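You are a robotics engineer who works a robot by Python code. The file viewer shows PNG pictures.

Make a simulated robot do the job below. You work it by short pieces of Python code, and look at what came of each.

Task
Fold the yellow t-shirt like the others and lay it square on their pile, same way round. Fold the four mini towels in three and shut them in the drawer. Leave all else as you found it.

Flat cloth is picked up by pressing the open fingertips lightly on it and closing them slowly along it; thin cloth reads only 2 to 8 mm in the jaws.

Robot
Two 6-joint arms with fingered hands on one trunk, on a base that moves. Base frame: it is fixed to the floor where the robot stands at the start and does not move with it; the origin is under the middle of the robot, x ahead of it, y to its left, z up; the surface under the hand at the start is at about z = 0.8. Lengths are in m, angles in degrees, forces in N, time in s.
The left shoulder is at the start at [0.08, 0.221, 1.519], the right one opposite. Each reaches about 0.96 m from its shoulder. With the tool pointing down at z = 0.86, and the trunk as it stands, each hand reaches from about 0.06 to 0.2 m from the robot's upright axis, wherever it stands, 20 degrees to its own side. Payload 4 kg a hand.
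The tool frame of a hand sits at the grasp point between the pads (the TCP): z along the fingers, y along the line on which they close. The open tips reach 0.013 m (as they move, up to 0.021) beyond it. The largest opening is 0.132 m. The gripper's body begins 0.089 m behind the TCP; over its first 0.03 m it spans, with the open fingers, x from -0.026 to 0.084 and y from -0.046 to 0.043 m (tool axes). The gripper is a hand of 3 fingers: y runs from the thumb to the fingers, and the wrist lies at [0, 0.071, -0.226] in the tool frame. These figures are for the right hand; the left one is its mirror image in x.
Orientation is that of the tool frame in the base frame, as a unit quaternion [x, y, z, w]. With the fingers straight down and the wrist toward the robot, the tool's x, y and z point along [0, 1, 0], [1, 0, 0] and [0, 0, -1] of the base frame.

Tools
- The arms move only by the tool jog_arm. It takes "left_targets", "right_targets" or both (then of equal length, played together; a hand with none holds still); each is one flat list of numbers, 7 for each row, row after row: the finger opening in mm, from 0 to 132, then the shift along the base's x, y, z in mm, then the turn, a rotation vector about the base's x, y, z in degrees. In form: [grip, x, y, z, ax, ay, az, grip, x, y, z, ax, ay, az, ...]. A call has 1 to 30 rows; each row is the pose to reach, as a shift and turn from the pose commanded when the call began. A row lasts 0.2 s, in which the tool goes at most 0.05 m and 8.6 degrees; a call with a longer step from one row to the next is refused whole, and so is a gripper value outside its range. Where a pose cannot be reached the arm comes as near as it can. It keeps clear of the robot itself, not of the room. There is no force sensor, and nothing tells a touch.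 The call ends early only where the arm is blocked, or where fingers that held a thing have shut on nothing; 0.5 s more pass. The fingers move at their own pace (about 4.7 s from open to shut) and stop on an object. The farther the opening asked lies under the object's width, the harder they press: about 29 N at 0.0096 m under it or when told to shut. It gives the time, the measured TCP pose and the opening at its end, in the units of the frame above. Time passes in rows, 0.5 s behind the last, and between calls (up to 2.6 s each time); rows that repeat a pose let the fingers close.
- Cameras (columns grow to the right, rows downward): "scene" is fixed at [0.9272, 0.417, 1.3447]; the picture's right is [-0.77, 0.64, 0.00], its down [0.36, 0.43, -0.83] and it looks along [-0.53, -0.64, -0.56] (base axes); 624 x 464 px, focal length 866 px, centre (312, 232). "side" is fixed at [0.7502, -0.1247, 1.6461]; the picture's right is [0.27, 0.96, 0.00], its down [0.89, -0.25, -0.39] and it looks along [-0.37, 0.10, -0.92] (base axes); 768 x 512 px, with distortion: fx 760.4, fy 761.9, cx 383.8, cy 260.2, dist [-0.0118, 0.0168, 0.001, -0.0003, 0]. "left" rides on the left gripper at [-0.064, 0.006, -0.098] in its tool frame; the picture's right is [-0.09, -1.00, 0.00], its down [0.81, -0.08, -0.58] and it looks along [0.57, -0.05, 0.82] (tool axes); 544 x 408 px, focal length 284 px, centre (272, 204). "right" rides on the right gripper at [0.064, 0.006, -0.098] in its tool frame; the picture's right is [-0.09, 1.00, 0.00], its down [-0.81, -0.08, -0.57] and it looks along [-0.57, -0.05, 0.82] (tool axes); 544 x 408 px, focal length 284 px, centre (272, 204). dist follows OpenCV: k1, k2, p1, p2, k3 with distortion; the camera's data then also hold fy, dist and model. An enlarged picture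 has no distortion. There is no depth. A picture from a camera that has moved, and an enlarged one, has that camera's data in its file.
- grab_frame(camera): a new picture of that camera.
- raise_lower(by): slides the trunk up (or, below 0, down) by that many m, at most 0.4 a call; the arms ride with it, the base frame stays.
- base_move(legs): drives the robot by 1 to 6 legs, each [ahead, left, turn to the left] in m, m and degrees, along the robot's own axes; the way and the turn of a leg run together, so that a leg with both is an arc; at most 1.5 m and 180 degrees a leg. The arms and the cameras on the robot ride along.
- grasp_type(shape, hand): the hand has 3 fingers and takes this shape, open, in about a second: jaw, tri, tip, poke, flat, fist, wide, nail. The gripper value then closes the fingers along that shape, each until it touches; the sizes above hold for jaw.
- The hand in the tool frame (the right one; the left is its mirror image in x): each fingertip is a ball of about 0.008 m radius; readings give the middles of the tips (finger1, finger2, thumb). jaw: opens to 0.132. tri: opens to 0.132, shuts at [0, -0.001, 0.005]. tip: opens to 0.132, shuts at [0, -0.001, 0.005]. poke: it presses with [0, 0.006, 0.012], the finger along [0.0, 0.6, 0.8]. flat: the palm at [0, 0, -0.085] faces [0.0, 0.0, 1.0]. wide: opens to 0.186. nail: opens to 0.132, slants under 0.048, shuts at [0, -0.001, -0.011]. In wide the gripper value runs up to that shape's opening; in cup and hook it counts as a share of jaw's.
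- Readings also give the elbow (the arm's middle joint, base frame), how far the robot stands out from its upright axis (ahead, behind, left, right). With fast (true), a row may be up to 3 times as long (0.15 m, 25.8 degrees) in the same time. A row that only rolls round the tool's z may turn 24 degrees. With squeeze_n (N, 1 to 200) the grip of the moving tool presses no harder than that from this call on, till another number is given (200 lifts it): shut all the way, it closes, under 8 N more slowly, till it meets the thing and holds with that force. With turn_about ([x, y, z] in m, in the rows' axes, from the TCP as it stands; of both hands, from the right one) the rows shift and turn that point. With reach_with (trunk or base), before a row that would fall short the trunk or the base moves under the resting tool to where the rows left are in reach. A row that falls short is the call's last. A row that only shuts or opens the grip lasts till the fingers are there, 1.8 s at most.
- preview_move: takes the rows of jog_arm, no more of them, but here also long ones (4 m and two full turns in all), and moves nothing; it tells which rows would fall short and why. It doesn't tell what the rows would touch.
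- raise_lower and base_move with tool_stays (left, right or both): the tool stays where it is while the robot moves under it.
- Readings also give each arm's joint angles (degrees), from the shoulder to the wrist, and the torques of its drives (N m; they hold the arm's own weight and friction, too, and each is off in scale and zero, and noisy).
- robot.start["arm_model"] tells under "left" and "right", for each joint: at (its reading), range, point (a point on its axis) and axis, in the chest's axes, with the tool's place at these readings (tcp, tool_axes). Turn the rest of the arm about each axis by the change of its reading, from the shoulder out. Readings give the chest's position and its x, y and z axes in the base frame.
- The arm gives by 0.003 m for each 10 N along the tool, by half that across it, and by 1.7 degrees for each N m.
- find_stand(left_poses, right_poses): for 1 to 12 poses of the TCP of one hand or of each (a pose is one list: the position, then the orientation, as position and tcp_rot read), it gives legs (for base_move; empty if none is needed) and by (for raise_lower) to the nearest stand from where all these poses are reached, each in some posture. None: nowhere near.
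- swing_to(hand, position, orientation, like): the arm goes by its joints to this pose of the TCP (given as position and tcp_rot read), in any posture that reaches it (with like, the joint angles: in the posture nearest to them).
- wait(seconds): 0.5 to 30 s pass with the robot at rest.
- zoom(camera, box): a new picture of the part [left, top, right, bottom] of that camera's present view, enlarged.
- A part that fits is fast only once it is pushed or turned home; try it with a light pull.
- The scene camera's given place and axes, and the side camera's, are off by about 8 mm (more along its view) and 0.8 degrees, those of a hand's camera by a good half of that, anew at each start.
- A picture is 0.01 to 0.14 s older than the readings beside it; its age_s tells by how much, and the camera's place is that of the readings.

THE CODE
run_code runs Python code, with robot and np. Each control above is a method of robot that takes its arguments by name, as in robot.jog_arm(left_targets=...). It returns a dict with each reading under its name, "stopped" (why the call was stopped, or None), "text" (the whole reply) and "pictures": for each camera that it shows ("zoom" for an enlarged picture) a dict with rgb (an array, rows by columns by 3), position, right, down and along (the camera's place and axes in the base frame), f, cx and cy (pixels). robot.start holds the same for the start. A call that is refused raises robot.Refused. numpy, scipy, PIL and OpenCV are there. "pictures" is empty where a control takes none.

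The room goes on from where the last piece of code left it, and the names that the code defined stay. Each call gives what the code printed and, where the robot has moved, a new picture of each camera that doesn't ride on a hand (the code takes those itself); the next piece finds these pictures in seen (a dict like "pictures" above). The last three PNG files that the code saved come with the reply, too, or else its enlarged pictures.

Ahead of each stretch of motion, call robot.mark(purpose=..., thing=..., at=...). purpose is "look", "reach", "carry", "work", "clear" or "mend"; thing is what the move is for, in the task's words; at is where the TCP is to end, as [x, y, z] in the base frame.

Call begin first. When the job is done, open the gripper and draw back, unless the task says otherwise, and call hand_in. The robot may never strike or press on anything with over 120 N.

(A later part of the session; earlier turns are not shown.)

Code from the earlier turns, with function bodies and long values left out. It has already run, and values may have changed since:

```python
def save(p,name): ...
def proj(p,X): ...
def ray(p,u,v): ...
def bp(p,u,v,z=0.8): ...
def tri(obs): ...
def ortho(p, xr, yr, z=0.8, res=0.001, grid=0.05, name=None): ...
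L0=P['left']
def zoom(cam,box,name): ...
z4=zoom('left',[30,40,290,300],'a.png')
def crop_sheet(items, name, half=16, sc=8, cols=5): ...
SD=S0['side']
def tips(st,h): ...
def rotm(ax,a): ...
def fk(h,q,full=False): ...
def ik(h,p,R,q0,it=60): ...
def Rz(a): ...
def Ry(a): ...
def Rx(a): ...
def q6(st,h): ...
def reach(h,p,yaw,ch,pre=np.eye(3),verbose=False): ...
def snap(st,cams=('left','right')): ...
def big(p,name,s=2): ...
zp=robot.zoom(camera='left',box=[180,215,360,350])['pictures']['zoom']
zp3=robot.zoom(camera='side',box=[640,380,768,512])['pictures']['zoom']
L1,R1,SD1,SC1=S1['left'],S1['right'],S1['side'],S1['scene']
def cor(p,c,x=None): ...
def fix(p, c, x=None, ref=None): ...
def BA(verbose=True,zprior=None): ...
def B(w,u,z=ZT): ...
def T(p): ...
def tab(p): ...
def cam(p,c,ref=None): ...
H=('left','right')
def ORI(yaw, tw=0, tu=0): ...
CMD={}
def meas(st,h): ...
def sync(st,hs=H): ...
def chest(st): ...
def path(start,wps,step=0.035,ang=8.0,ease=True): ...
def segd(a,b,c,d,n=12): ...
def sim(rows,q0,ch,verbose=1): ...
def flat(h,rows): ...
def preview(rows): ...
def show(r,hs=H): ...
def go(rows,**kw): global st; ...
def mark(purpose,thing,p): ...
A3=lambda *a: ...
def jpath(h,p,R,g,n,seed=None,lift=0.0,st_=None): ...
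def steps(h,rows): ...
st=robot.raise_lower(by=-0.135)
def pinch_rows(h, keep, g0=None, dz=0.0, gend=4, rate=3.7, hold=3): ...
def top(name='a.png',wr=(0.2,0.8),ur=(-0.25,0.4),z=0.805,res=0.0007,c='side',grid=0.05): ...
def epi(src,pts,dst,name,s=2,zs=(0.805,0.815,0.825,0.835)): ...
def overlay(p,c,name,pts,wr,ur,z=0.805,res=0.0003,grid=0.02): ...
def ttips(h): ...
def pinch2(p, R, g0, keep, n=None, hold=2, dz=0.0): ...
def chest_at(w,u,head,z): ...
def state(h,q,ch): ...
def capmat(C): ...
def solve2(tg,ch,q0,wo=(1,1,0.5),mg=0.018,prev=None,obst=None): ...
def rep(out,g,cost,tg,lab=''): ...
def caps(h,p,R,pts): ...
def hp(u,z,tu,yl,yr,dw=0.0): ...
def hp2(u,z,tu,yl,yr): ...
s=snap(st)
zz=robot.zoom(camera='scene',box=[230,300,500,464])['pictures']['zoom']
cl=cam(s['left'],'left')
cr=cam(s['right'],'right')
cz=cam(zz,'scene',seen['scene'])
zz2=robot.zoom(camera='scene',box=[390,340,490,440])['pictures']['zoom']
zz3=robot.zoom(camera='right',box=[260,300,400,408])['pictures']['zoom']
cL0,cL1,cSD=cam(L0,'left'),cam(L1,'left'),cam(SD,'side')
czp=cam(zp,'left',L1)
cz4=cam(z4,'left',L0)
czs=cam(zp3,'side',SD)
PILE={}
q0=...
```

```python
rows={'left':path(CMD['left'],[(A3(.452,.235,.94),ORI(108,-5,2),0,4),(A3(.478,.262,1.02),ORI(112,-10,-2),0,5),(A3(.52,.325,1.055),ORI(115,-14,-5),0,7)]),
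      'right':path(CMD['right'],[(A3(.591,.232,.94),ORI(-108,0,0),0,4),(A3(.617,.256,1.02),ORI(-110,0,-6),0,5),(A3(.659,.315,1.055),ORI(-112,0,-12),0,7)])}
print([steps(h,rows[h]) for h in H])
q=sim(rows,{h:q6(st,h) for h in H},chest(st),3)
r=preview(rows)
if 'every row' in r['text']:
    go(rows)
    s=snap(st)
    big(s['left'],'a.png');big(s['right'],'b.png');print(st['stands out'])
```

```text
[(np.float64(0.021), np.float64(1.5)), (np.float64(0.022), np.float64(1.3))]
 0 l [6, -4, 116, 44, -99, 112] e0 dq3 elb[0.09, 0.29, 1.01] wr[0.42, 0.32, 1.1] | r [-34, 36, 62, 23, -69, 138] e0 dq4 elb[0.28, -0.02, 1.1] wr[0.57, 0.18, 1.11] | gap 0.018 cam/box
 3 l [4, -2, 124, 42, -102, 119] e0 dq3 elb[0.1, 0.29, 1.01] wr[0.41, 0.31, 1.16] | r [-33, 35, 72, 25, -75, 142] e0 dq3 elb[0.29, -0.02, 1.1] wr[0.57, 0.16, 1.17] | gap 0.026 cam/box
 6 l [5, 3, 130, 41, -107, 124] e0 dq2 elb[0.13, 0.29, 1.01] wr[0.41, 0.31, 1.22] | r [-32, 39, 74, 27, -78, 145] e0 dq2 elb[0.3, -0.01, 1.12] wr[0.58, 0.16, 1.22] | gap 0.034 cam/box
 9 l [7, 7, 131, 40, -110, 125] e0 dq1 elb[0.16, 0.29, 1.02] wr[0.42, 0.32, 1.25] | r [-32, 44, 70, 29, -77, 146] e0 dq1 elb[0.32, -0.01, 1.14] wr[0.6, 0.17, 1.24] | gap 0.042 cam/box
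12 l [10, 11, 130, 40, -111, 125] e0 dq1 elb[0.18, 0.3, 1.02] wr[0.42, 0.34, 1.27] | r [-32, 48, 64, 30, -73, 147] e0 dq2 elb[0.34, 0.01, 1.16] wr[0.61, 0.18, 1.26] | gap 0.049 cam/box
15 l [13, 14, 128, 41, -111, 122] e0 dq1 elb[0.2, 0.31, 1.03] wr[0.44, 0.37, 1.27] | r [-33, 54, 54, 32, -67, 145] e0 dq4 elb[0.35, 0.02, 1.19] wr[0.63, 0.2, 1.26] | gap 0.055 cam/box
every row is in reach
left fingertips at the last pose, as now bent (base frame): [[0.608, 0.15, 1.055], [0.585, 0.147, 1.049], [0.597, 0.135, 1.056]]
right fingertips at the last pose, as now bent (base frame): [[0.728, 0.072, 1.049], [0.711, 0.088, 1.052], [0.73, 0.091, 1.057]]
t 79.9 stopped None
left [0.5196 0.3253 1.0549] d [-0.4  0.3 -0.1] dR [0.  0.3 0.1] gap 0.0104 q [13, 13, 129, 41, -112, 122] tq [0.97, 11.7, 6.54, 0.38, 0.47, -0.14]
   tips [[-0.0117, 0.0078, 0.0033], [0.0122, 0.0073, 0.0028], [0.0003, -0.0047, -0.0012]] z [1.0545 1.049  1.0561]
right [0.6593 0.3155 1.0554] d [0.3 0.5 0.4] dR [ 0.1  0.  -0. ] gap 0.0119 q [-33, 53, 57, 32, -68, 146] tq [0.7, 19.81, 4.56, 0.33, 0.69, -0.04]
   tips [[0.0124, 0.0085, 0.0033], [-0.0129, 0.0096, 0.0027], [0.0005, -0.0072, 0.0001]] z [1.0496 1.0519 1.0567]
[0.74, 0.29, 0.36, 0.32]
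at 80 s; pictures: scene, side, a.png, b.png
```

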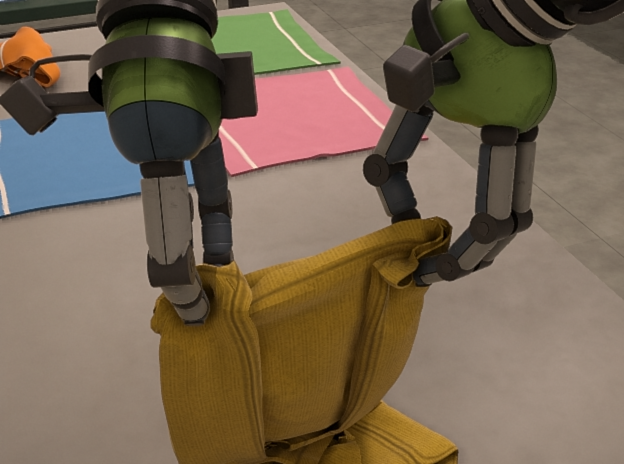

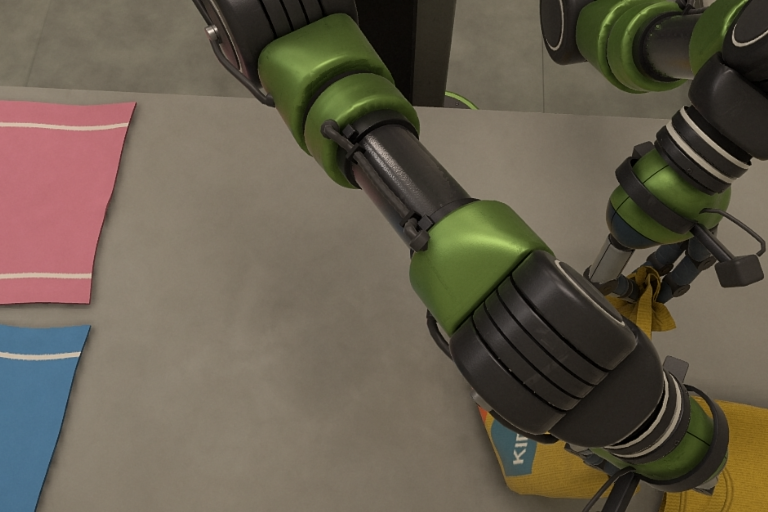

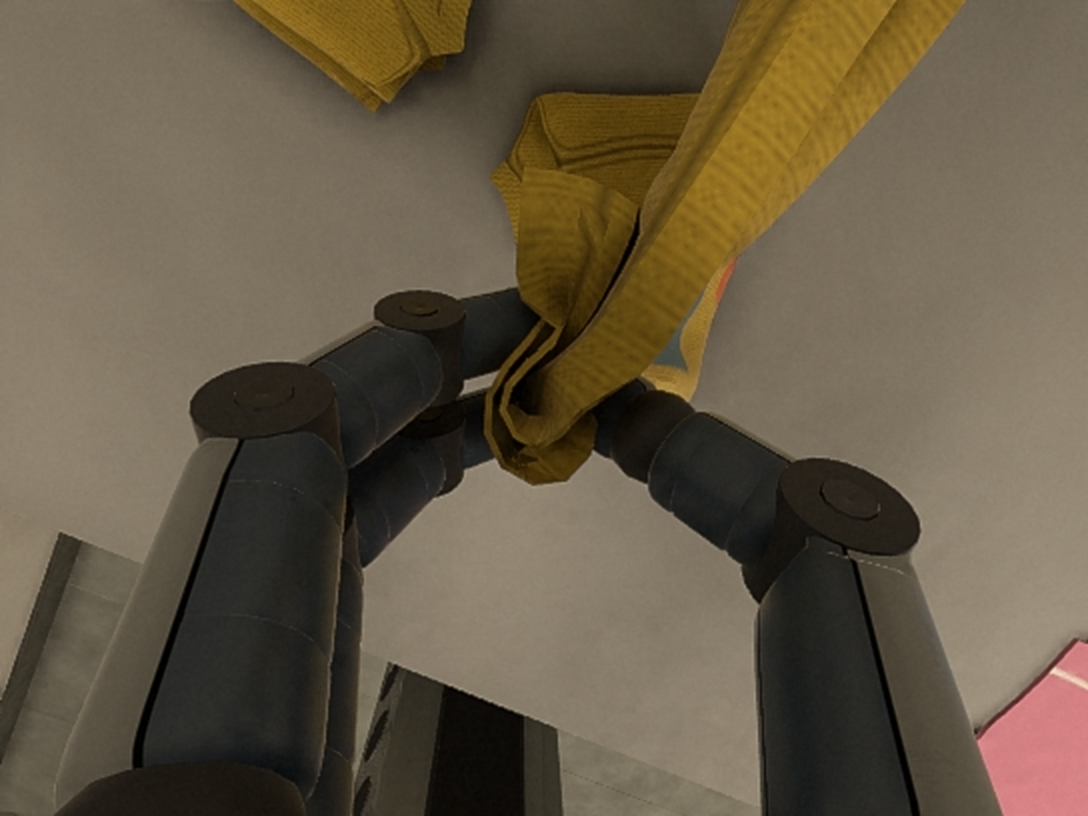

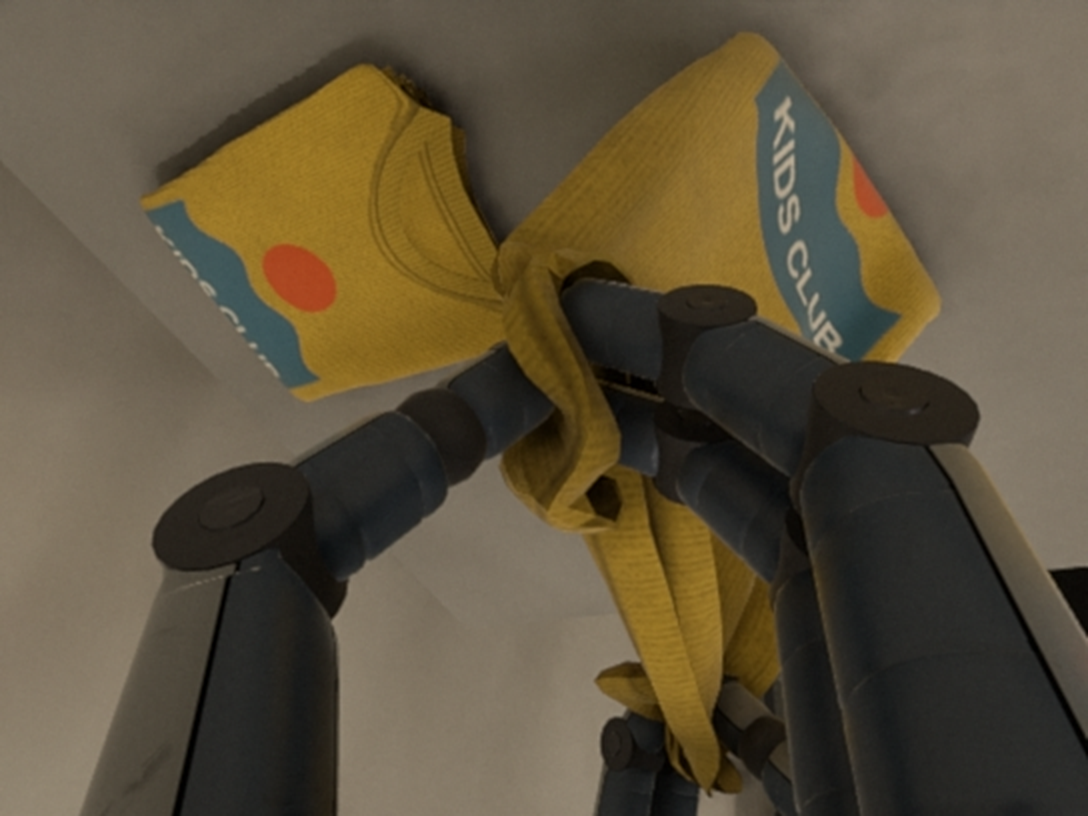

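```python
ortho(cam(s['left'],'left'),(0.38,0.70),(0.12,0.50),z=0.807,res=0.0005,grid=0.02,name='a.png')
ortho(cam(s['right'],'right'),(0.40,0.80),(0.10,0.68),z=0.83,res=0.0006,grid=0.05,name='b.png')
zz=robot.zoom(camera='scene',box=[150,300,480,464])['pictures']['zoom'];big(zz,'c.png',1.7)
cl=cam(s['left'],'left');cr=cam(s['right'],'right');csd=cam(seen['side'],'side')
print('far bottom',tri([(cr,752/2,35/2),(csd,510,490)]))
print('near bottom',tri([(cr,940/2,303/2),(cl,696/2,392/2)]))
```

```text
far bottom (array([0.66088204, 0.25437681, 0.81312312]), [array([-0. , -0.6]), array([ 0.2, -0.4])])
near bottom (array([0.50435201, 0.19953874, 0.84418826]), [array([-0.2, -0. ]), array([0. , 0.1])])
at 80 s; pictures: a.png, b.png, c.png
```

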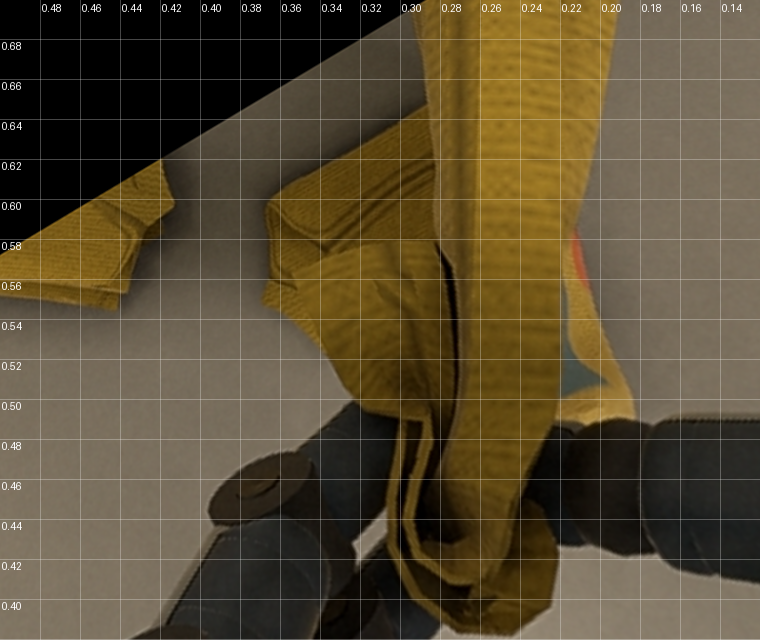

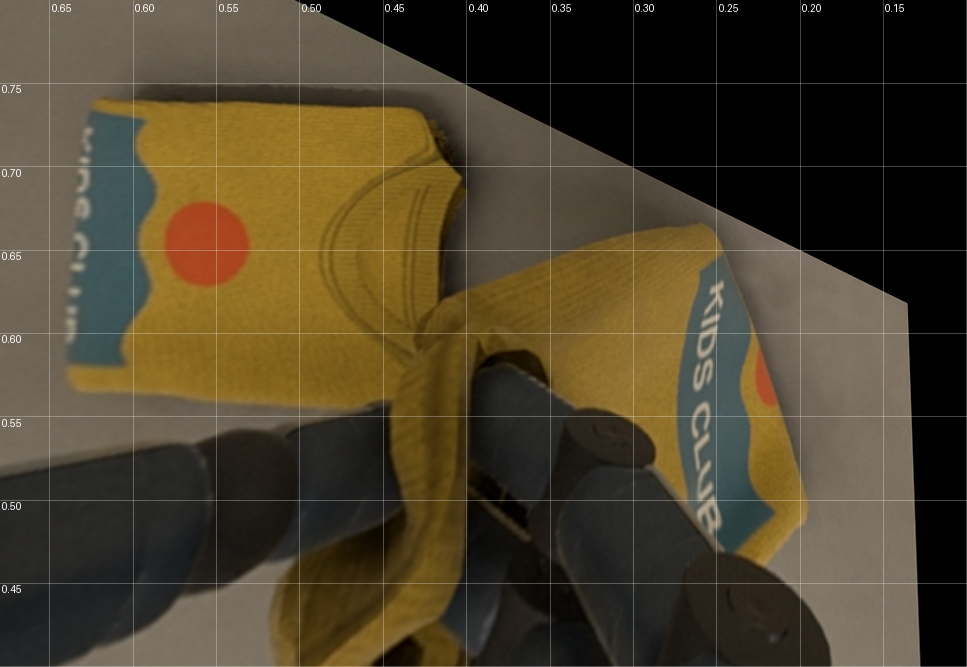

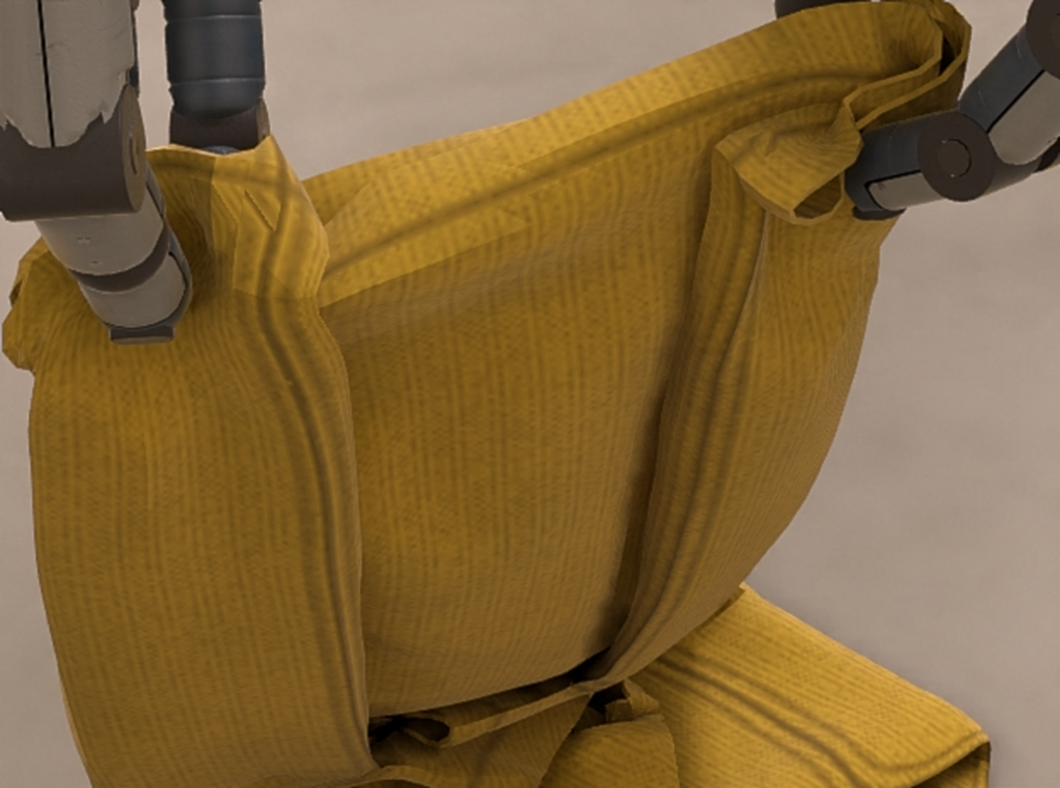

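```python
rows={'left':path(CMD['left'],[(A3(.475,.23,1.05),ORI(112,-10,0),0,5),(A3(.445,.11,1.02),ORI(105,-5,0),0,6),(A3(.436,-.01,.945),ORI(99,-3,-3),0,7)]),
      'right':path(CMD['right'],[(A3(.615,.224,1.05),ORI(-108,0,-6),0,5),(A3(.586,.107,1.02),ORI(-103,0,-3),0,6),(A3(.578,-.012,.945),ORI(-98,0,-5),0,7)])}
print([steps(h,rows[h]) for h in H])
q=sim(rows,{h:q6(st,h) for h in H},chest(st),3)
r=preview(rows)
if 'every row' in r['text']:
    mark('mend','yellow t-shirt',rows['left'][-1][0])
    go(rows)
    s=snap(st)
    big(s['left'],'a.png');big(s['right'],'b.png');top('c.png',z=0.807)
```

```text
[(np.float64(0.022), np.float64(1.4)), (np.float64(0.021), np.float64(1.4))]
 0 l [11, 12, 129, 41, -112, 124] e0 dq2 elb[0.19, 0.31, 1.03] wr[0.43, 0.36, 1.27] | r [-32, 50, 61, 31, -72, 146] e0 dq5 elb[0.34, 0.01, 1.17] wr[0.62, 0.19, 1.26] | gap 0.053 cam/box
 3 l [4, 9, 133, 41, -111, 130] e0 dq2 elb[0.18, 0.29, 1.02] wr[0.41, 0.31, 1.27] | r [-30, 43, 75, 30, -82, 146] e0 dq4 elb[0.32, -0.01, 1.14] wr[0.6, 0.15, 1.27] | gap 0.045 cam/box
 6 l [-5, 8, 134, 38, -110, 135] e0 dq3 elb[0.17, 0.28, 1.02] wr[0.41, 0.26, 1.26] | r [-27, 37, 86, 32, -90, 143] e0 dq3 elb[0.31, -0.04, 1.11] wr[0.58, 0.1, 1.26] | gap 0.037 cam/box
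 9 l [-15, 7, 131, 34, -107, 138] e0 dq3 elb[0.16, 0.26, 1.02] wr[0.41, 0.2, 1.25] | r [-22, 32, 93, 34, -95, 139] e0 dq2 elb[0.29, -0.07, 1.08] wr[0.57, 0.04, 1.25] | gap 0.029 cam/box
12 l [-24, 8, 126, 29, -103, 140] e0 dq3 elb[0.16, 0.25, 1.02] wr[0.41, 0.14, 1.23] | r [-16, 27, 97, 38, -98, 133] e0 dq2 elb[0.27, -0.1, 1.07] wr[0.57, -0.01, 1.22] | gap 0.024 cam/box
15 l [-31, 9, 119, 26, -97, 141] e0 dq3 elb[0.16, 0.24, 1.02] wr[0.41, 0.08, 1.2] | r [-10, 23, 97, 42, -99, 125] e0 dq3 elb[0.26, -0.12, 1.05] wr[0.57, -0.07, 1.19] | gap 0.021 cam/box
17 l [-35, 10, 113, 24, -92, 140] e0 dq3 elb[0.16, 0.23, 1.02] wr[0.41, 0.05, 1.17] | r [-6, 21, 95, 44, -99, 119] e0 dq3 elb[0.25, -0.14, 1.05] wr[0.57, -0.1, 1.16] | gap 0.019 cam/box
every row is in reach
left fingertips at the last pose, as now bent (base frame): [[0.423, -0.144, 0.943], [0.399, -0.14, 0.942], [0.408, -0.155, 0.946]]
right fingertips at the last pose, as now bent (base frame): [[0.55, -0.21, 0.941], [0.529, -0.2, 0.942], [0.547, -0.191, 0.946]]
t 84.9 stopped None
left [ 0.4354 -0.0099  0.9453] d [-0.6  0.1  0.3] dR [-0.3  0.2  0. ] gap 0.0104 q [-35, 9, 114, 24, -92, 141] tq [0.92, 11.85, 7.88, 0.41, 0.43, -0.08]
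   tips [[-0.0117, 0.0078, 0.0033], [0.0122, 0.0073, 0.0028], [0.0003, -0.0047, -0.0012]] z [0.943  0.9421 0.9463]
right [ 0.5784 -0.0115  0.9455] d [0.4 0.5 0.5] dR [ 0.1  0.1 -0.2] gap 0.0119 q [-7, 20, 96, 44, -99, 120] tq [0.25, 12.74, 3.56, 0.36, 0.57, -0.07]
   tips [[0.0124, 0.0085, 0.0033], [-0.0129, 0.0096, 0.0027], [0.0005, -0.0072, 0.0001]] z [0.9413 0.9422 0.946 ]
at 85 s; pictures: scene, side, a.png, b.png, c.png
```

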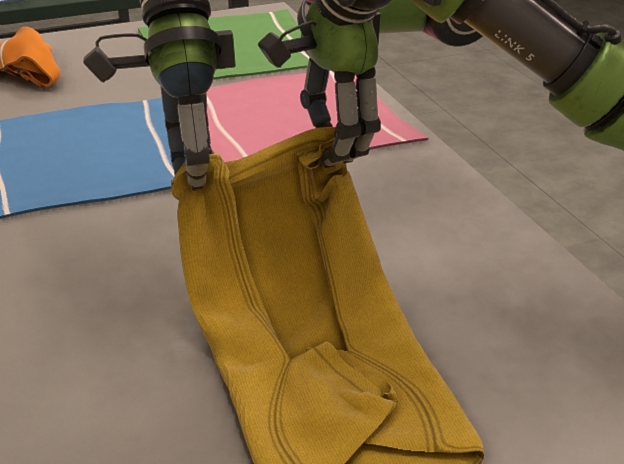

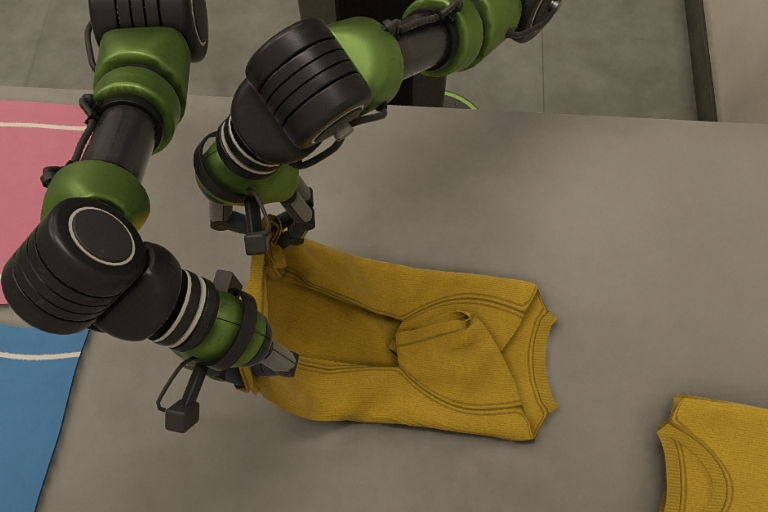

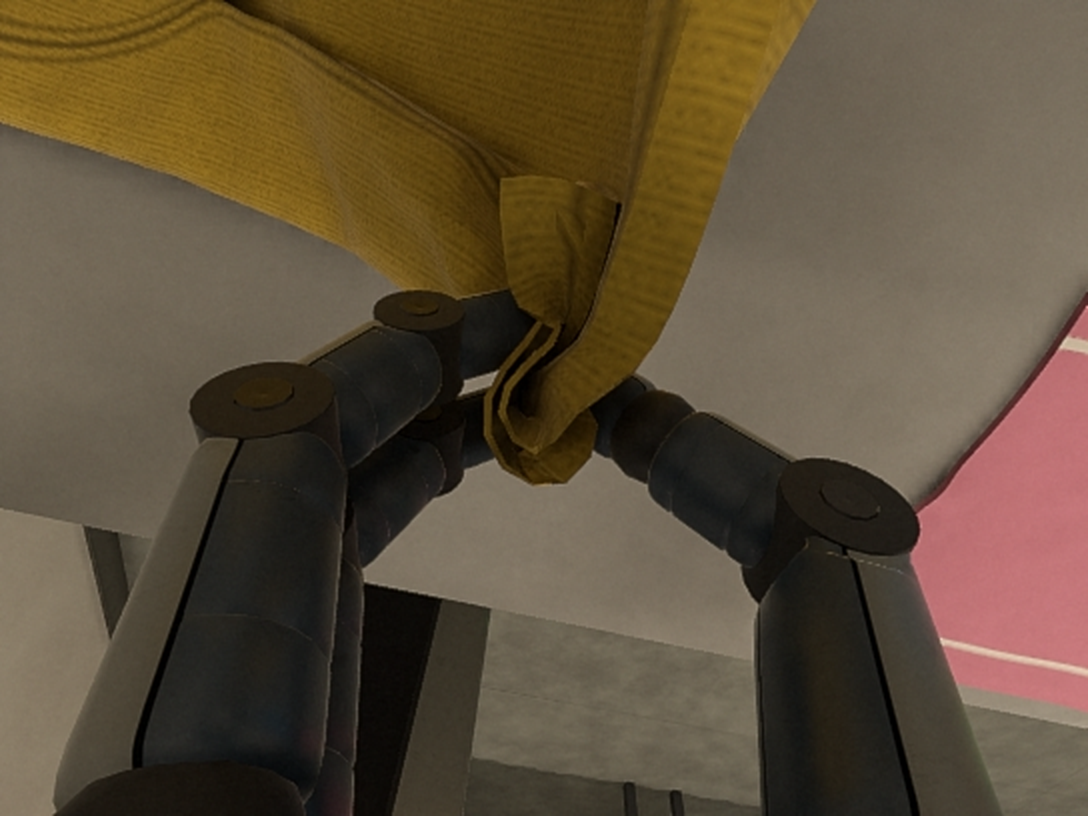

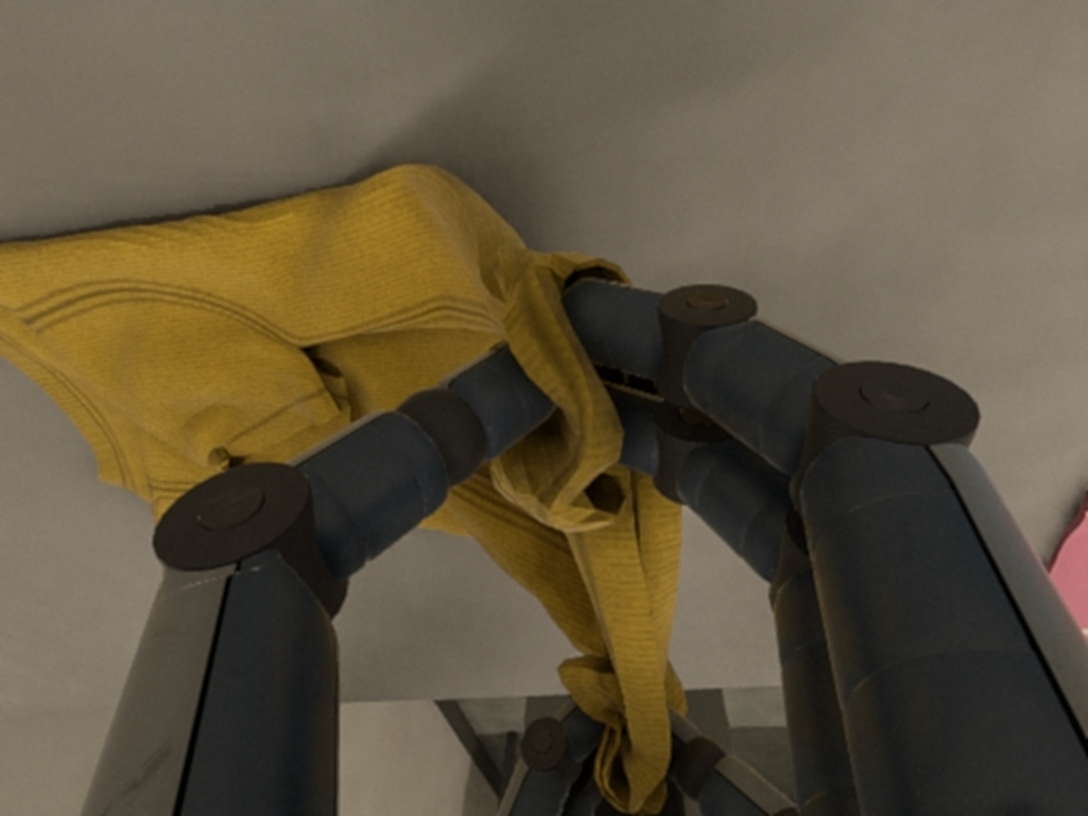

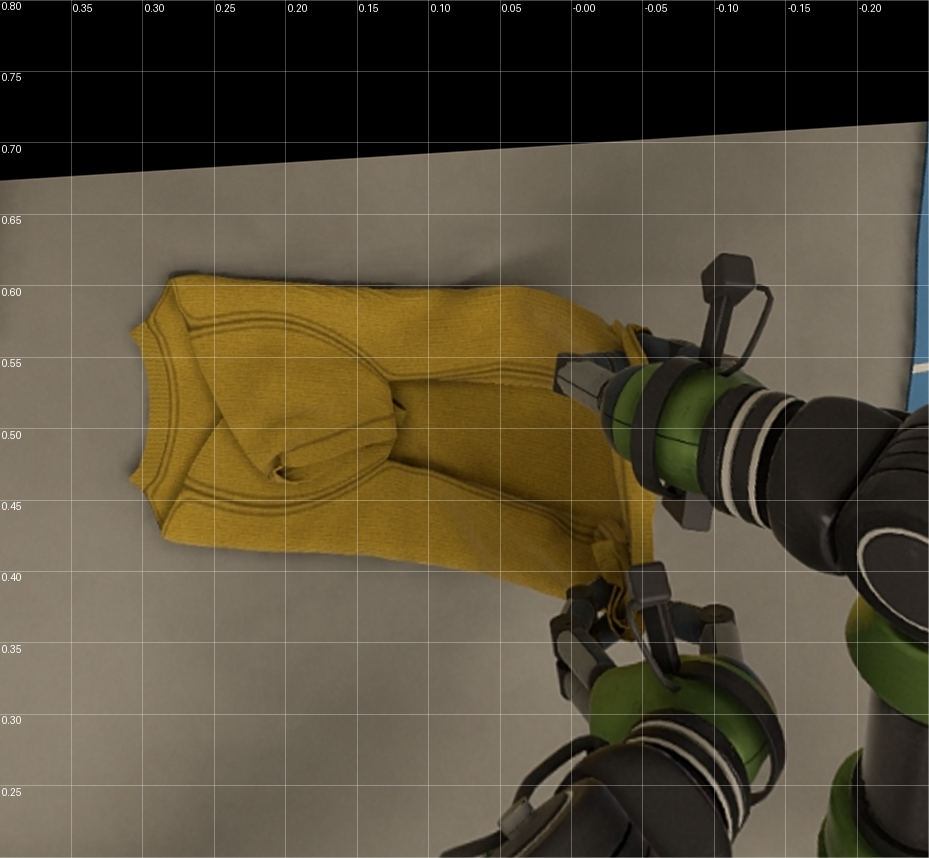

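```python
def hp3(u,z,tl,tr,yl,yr):
    k=(u+0.01)/0.26
    return (A3(0.436+0.007*k,u+0.001+0.002*k,z),ORI(yl,-3,tl),0),(A3(0.578+0.008*k,u-0.001-0.001*k,z),ORI(yr,0,tr),0)
W=[(hp3(0.085,0.98,4,3,103,-101),5),(hp3(0.14,0.953,10,6,105,-104),3),(hp3(0.20,0.90,18,9,106,-107),4),(hp3(0.258,0.843,26,12,107,-110),4)]
rows={h:path(CMD[h],[w[k]+(n,) for w,n in W]) for k,h in enumerate(H)}
print([steps(h,rows[h]) for h in H])
q=sim(rows,{h:q6(st,h) for h in H},chest(st),5)
r=preview(rows)
if 'every row' in r['text']:
    mark('work','yellow t-shirt',rows['left'][-1][0])
    go(rows)
    s=snap(st)
    big(s['left'],'a.png');big(s['right'],'b.png');top('c.png',z=0.815)
```

```text
[(np.float64(0.025), np.float64(2.1)), (np.float64(0.024), np.float64(1.7))]
 0 l [-32, 9, 116, 26, -95, 140] e0 dq3 elb[0.16, 0.23, 1.02] wr[0.41, 0.07, 1.19] | r [-9, 22, 96, 42, -99, 123] e0 dq3 elb[0.25, -0.13, 1.05] wr[0.57, -0.08, 1.18] | gap 0.020 cam/box
 5 l [-15, 2, 126, 40, -98, 134] e0 dq4 elb[0.13, 0.27, 1.01] wr[0.41, 0.2, 1.19] | r [-23, 29, 90, 29, -95, 133] e0 dq2 elb[0.27, -0.08, 1.07] wr[0.57, 0.05, 1.21] | gap 0.023 cam/box
10 l [5, -5, 118, 56, -96, 116] e0 dq4 elb[0.08, 0.28, 1.01] wr[0.41, 0.32, 1.11] | r [-32, 33, 73, 19, -80, 139] e0 dq4 elb[0.28, -0.03, 1.09] wr[0.56, 0.15, 1.15] | gap 0.030 cam/box
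15 l [22, -3, 100, 67, -101, 98] e0 dq4 elb[0.09, 0.29, 1.01] wr[0.41, 0.42, 1.01] | r [-39, 44, 42, 13, -60, 144] e0 dq9 elb[0.3, 0.02, 1.14] wr[0.56, 0.24, 1.08] | gap 0.038 cam/box
every row is in reach
left fingertips at the last pose, as now bent (base frame): [[0.515, 0.11, 0.836], [0.491, 0.111, 0.838], [0.504, 0.1, 0.846]]
right fingertips at the last pose, as now bent (base frame): [[0.641, 0.039, 0.843], [0.623, 0.054, 0.841], [0.642, 0.059, 0.842]]
t 88.7 stopped None
left [0.4427 0.2629 0.8434] d [-0.5  1.8  0.4] dR [0.1 0.  0.2] gap 0.0101 q [22, -4, 102, 67, -101, 99] tq [0.83, 7.68, 8.37, 0.98, 0.05, -0.12]
   tips [[-0.0117, 0.0078, 0.0033], [0.0122, 0.0073, 0.0028], [0.0003, -0.0047, -0.0012]] z [0.8361 0.8387 0.8465]
right [0.587  0.258  0.8437] d [0.7 2.1 0.7] dR [0.2 0.  0. ] gap 0.0108 q [-39, 43, 44, 13, -60, 144] tq [0.81, 18.16, 3.94, 0.13, 0.49, -0.14]
   tips [[0.0124, 0.0085, 0.0033], [-0.0123, 0.0092, 0.0029], [-0.0004, -0.006, 0.0001]] z [0.843  0.8418 0.8424]
at 89 s; pictures: scene, side, a.png, b.png, c.png
```

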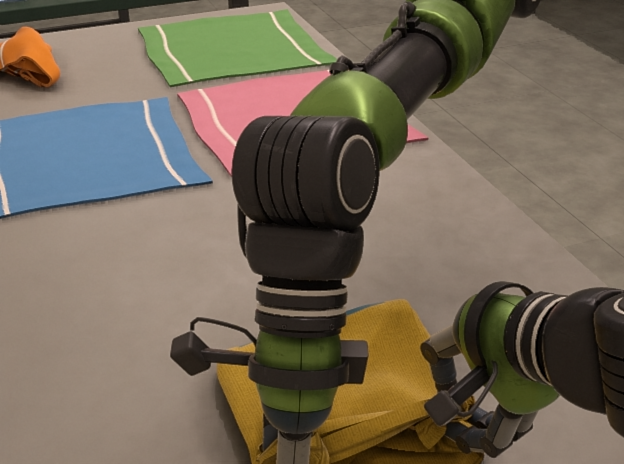

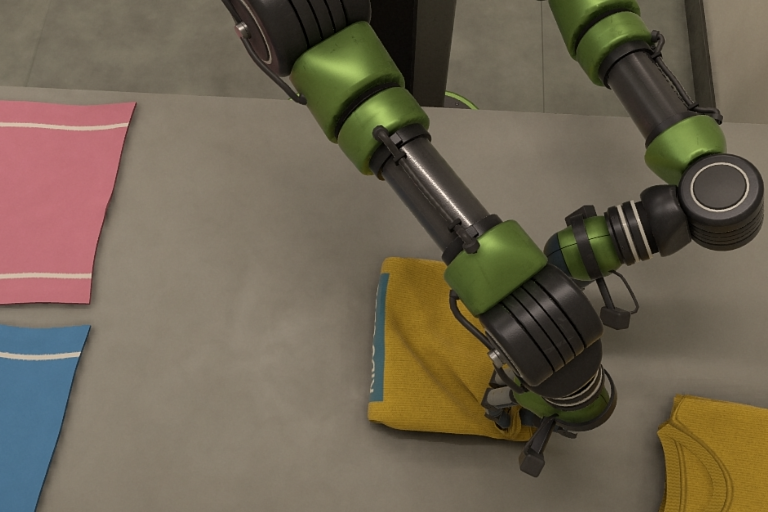

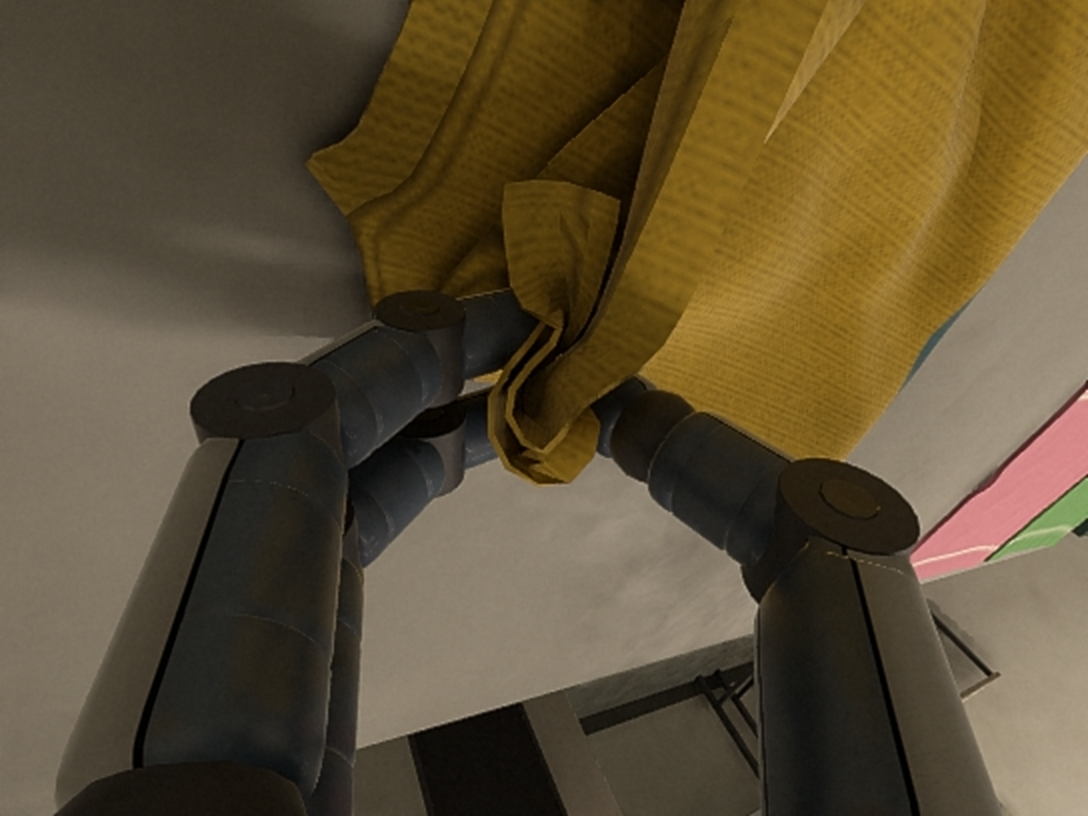

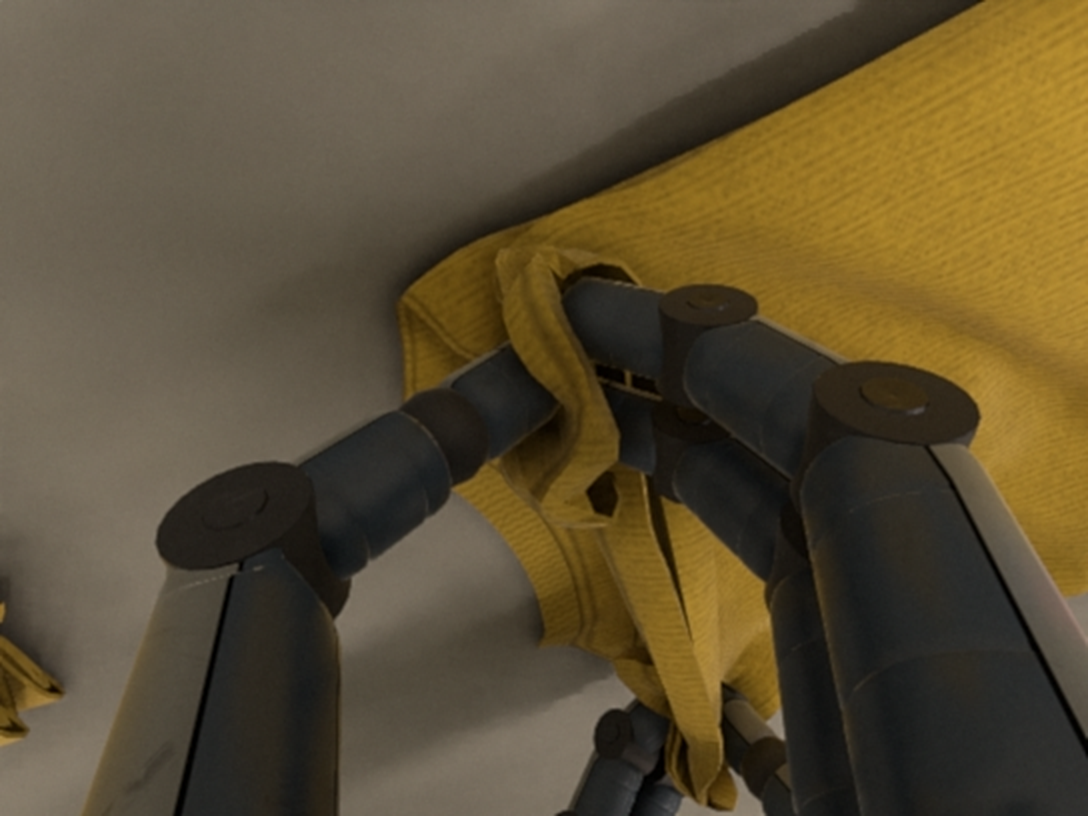

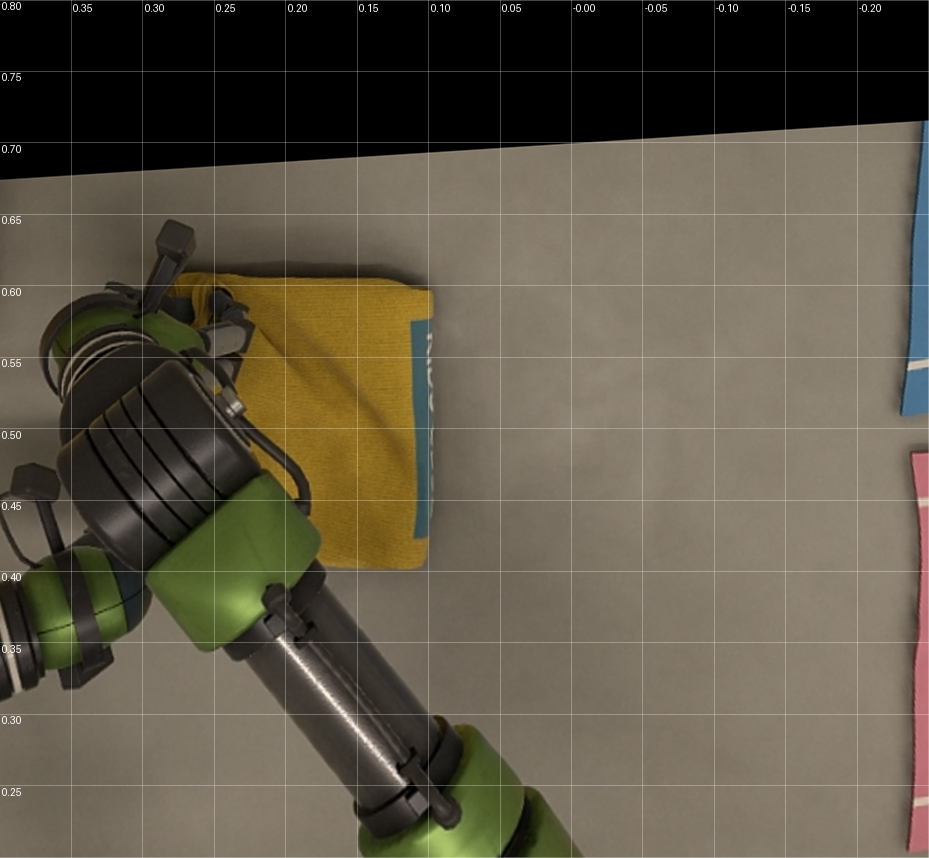

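```python
rows={'left':path(CMD['left'],[(A3(.443,.268,.843),ORI(107,-3,27),6,2),(A3(.443,.274,.846),ORI(107,-3,27),28,4),(A3(.443,.288,.888),ORI(106,-3,20),32,3),(A3(.436,.20,.905),ORI(102,-3,4),34,4),(A3(.428,.112,.875),ORI(96,-3,-12),34,5)]),
      'right':path(CMD['right'],[(A3(.586,.262,.843),ORI(-110,0,12),6,2),(A3(.586,.267,.846),ORI(-110,0,12),28,4),(A3(.586,.272,.888),ORI(-108,0,8),32,3),(A3(.582,.195,.905),ORI(-102,0,-3),34,4),(A3(.576,.110,.875),ORI(-95,0,-14),34,5)])}
print([steps(h,rows[h]) for h in H])
q=sim(rows,{h:q6(st,h) for h in H},chest(st),4)
r=preview(rows)
if 'every row' in r['text']:
    mark('reach','yellow t-shirt',rows['left'][-1][0])
    go(rows)
    s=snap(st)
    big(s['left'],'a.png');big(s['right'],'b.png');top('c.png',z=0.815)
```

```text
[(np.float64(0.029), np.float64(4.1)), (np.float64(0.026), np.float64(3.1))]
 0 l [23, -3, 100, 67, -101, 98] e0 dq1 elb[0.09, 0.29, 1.01] wr[0.41, 0.43, 1.01] | r [-39, 44, 42, 13, -59, 144] e0 dq3 elb[0.3, 0.03, 1.14] wr[0.56, 0.24, 1.08] | gap 0.039 cam/box
 4 l [24, -2, 100, 68, -102, 98] e0 dq0 elb[0.1, 0.29, 1.01] wr[0.41, 0.43, 1.01] | r [-40, 45, 40, 13, -59, 144] e0 dq0 elb[0.3, 0.03, 1.15] wr[0.56, 0.25, 1.08] | gap 0.040 cam/box
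 8 l [23, -2, 109, 63, -106, 104] e0 dq3 elb[0.1, 0.3, 1.01] wr[0.41, 0.43, 1.08] | r [-39, 42, 52, 17, -66, 143] e0 dq4 elb[0.3, 0.02, 1.13] wr[0.56, 0.24, 1.12] | gap 0.041 cam/box
12 l [0, -4, 121, 43, -99, 115] e0 dq7 elb[0.09, 0.28, 1.01] wr[0.41, 0.28, 1.12] | r [-29, 30, 75, 32, -76, 131] e0 dq4 elb[0.27, -0.05, 1.08] wr[0.57, 0.11, 1.13] | gap 0.030 cam/box
16 l [-20, -2, 116, 26, -96, 123] e0 dq5 elb[0.1, 0.27, 1.01] wr[0.41, 0.16, 1.12] | r [-19, 22, 81, 47, -80, 117] e0 dq4 elb[0.25, -0.1, 1.05] wr[0.57, 0.01, 1.09] | gap 0.024 cam/box
17 l [-25, 0, 114, 22, -95, 124] e0 dq4 elb[0.11, 0.27, 1.01] wr[0.41, 0.13, 1.11] | r [-16, 21, 80, 50, -81, 113] e0 dq4 elb[0.24, -0.11, 1.05] wr[0.57, -0.01, 1.08] | gap 0.024 cam/box
every row is in reach
left fingertips at the last pose, as now bent (base frame): [[0.455, -0.026, 0.875], [0.431, -0.021, 0.873], [0.44, -0.037, 0.875]]
right fingertips at the last pose, as now bent (base frame): [[0.589, -0.093, 0.87], [0.567, -0.083, 0.869], [0.583, -0.076, 0.877]]
t 92.9 stopped None
left [0.4279 0.1123 0.8753] d [-0.1  0.3  0.3] dR [0.  0.2 0.2] gap 0.032 q [-24, -1, 115, 22, -95, 125] tq [0.07, 9.07, 7.71, 0.31, 0.45, -0.09]
   tips [[-0.0118, 0.0255, 0.0042], [0.0119, 0.0252, 0.0047], [-0.0001, -0.0264, 0.0045]] z [0.8772 0.875  0.8656]
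right [0.5763 0.1102 0.8751] d [0.3 0.2 0.1] dR [ 0.1  0.2 -0.1] gap 0.0328 q [-16, 20, 81, 50, -81, 114] tq [0.52, 13.08, 4.19, 0.7, 0.18, 0.0]
   tips [[0.0118, 0.0253, 0.0063], [-0.0129, 0.0252, 0.0045], [0.0006, -0.0264, 0.0033]] z [0.8626 0.865  0.8783]
at 93 s; pictures: scene, side, a.png, b.png, c.png
```

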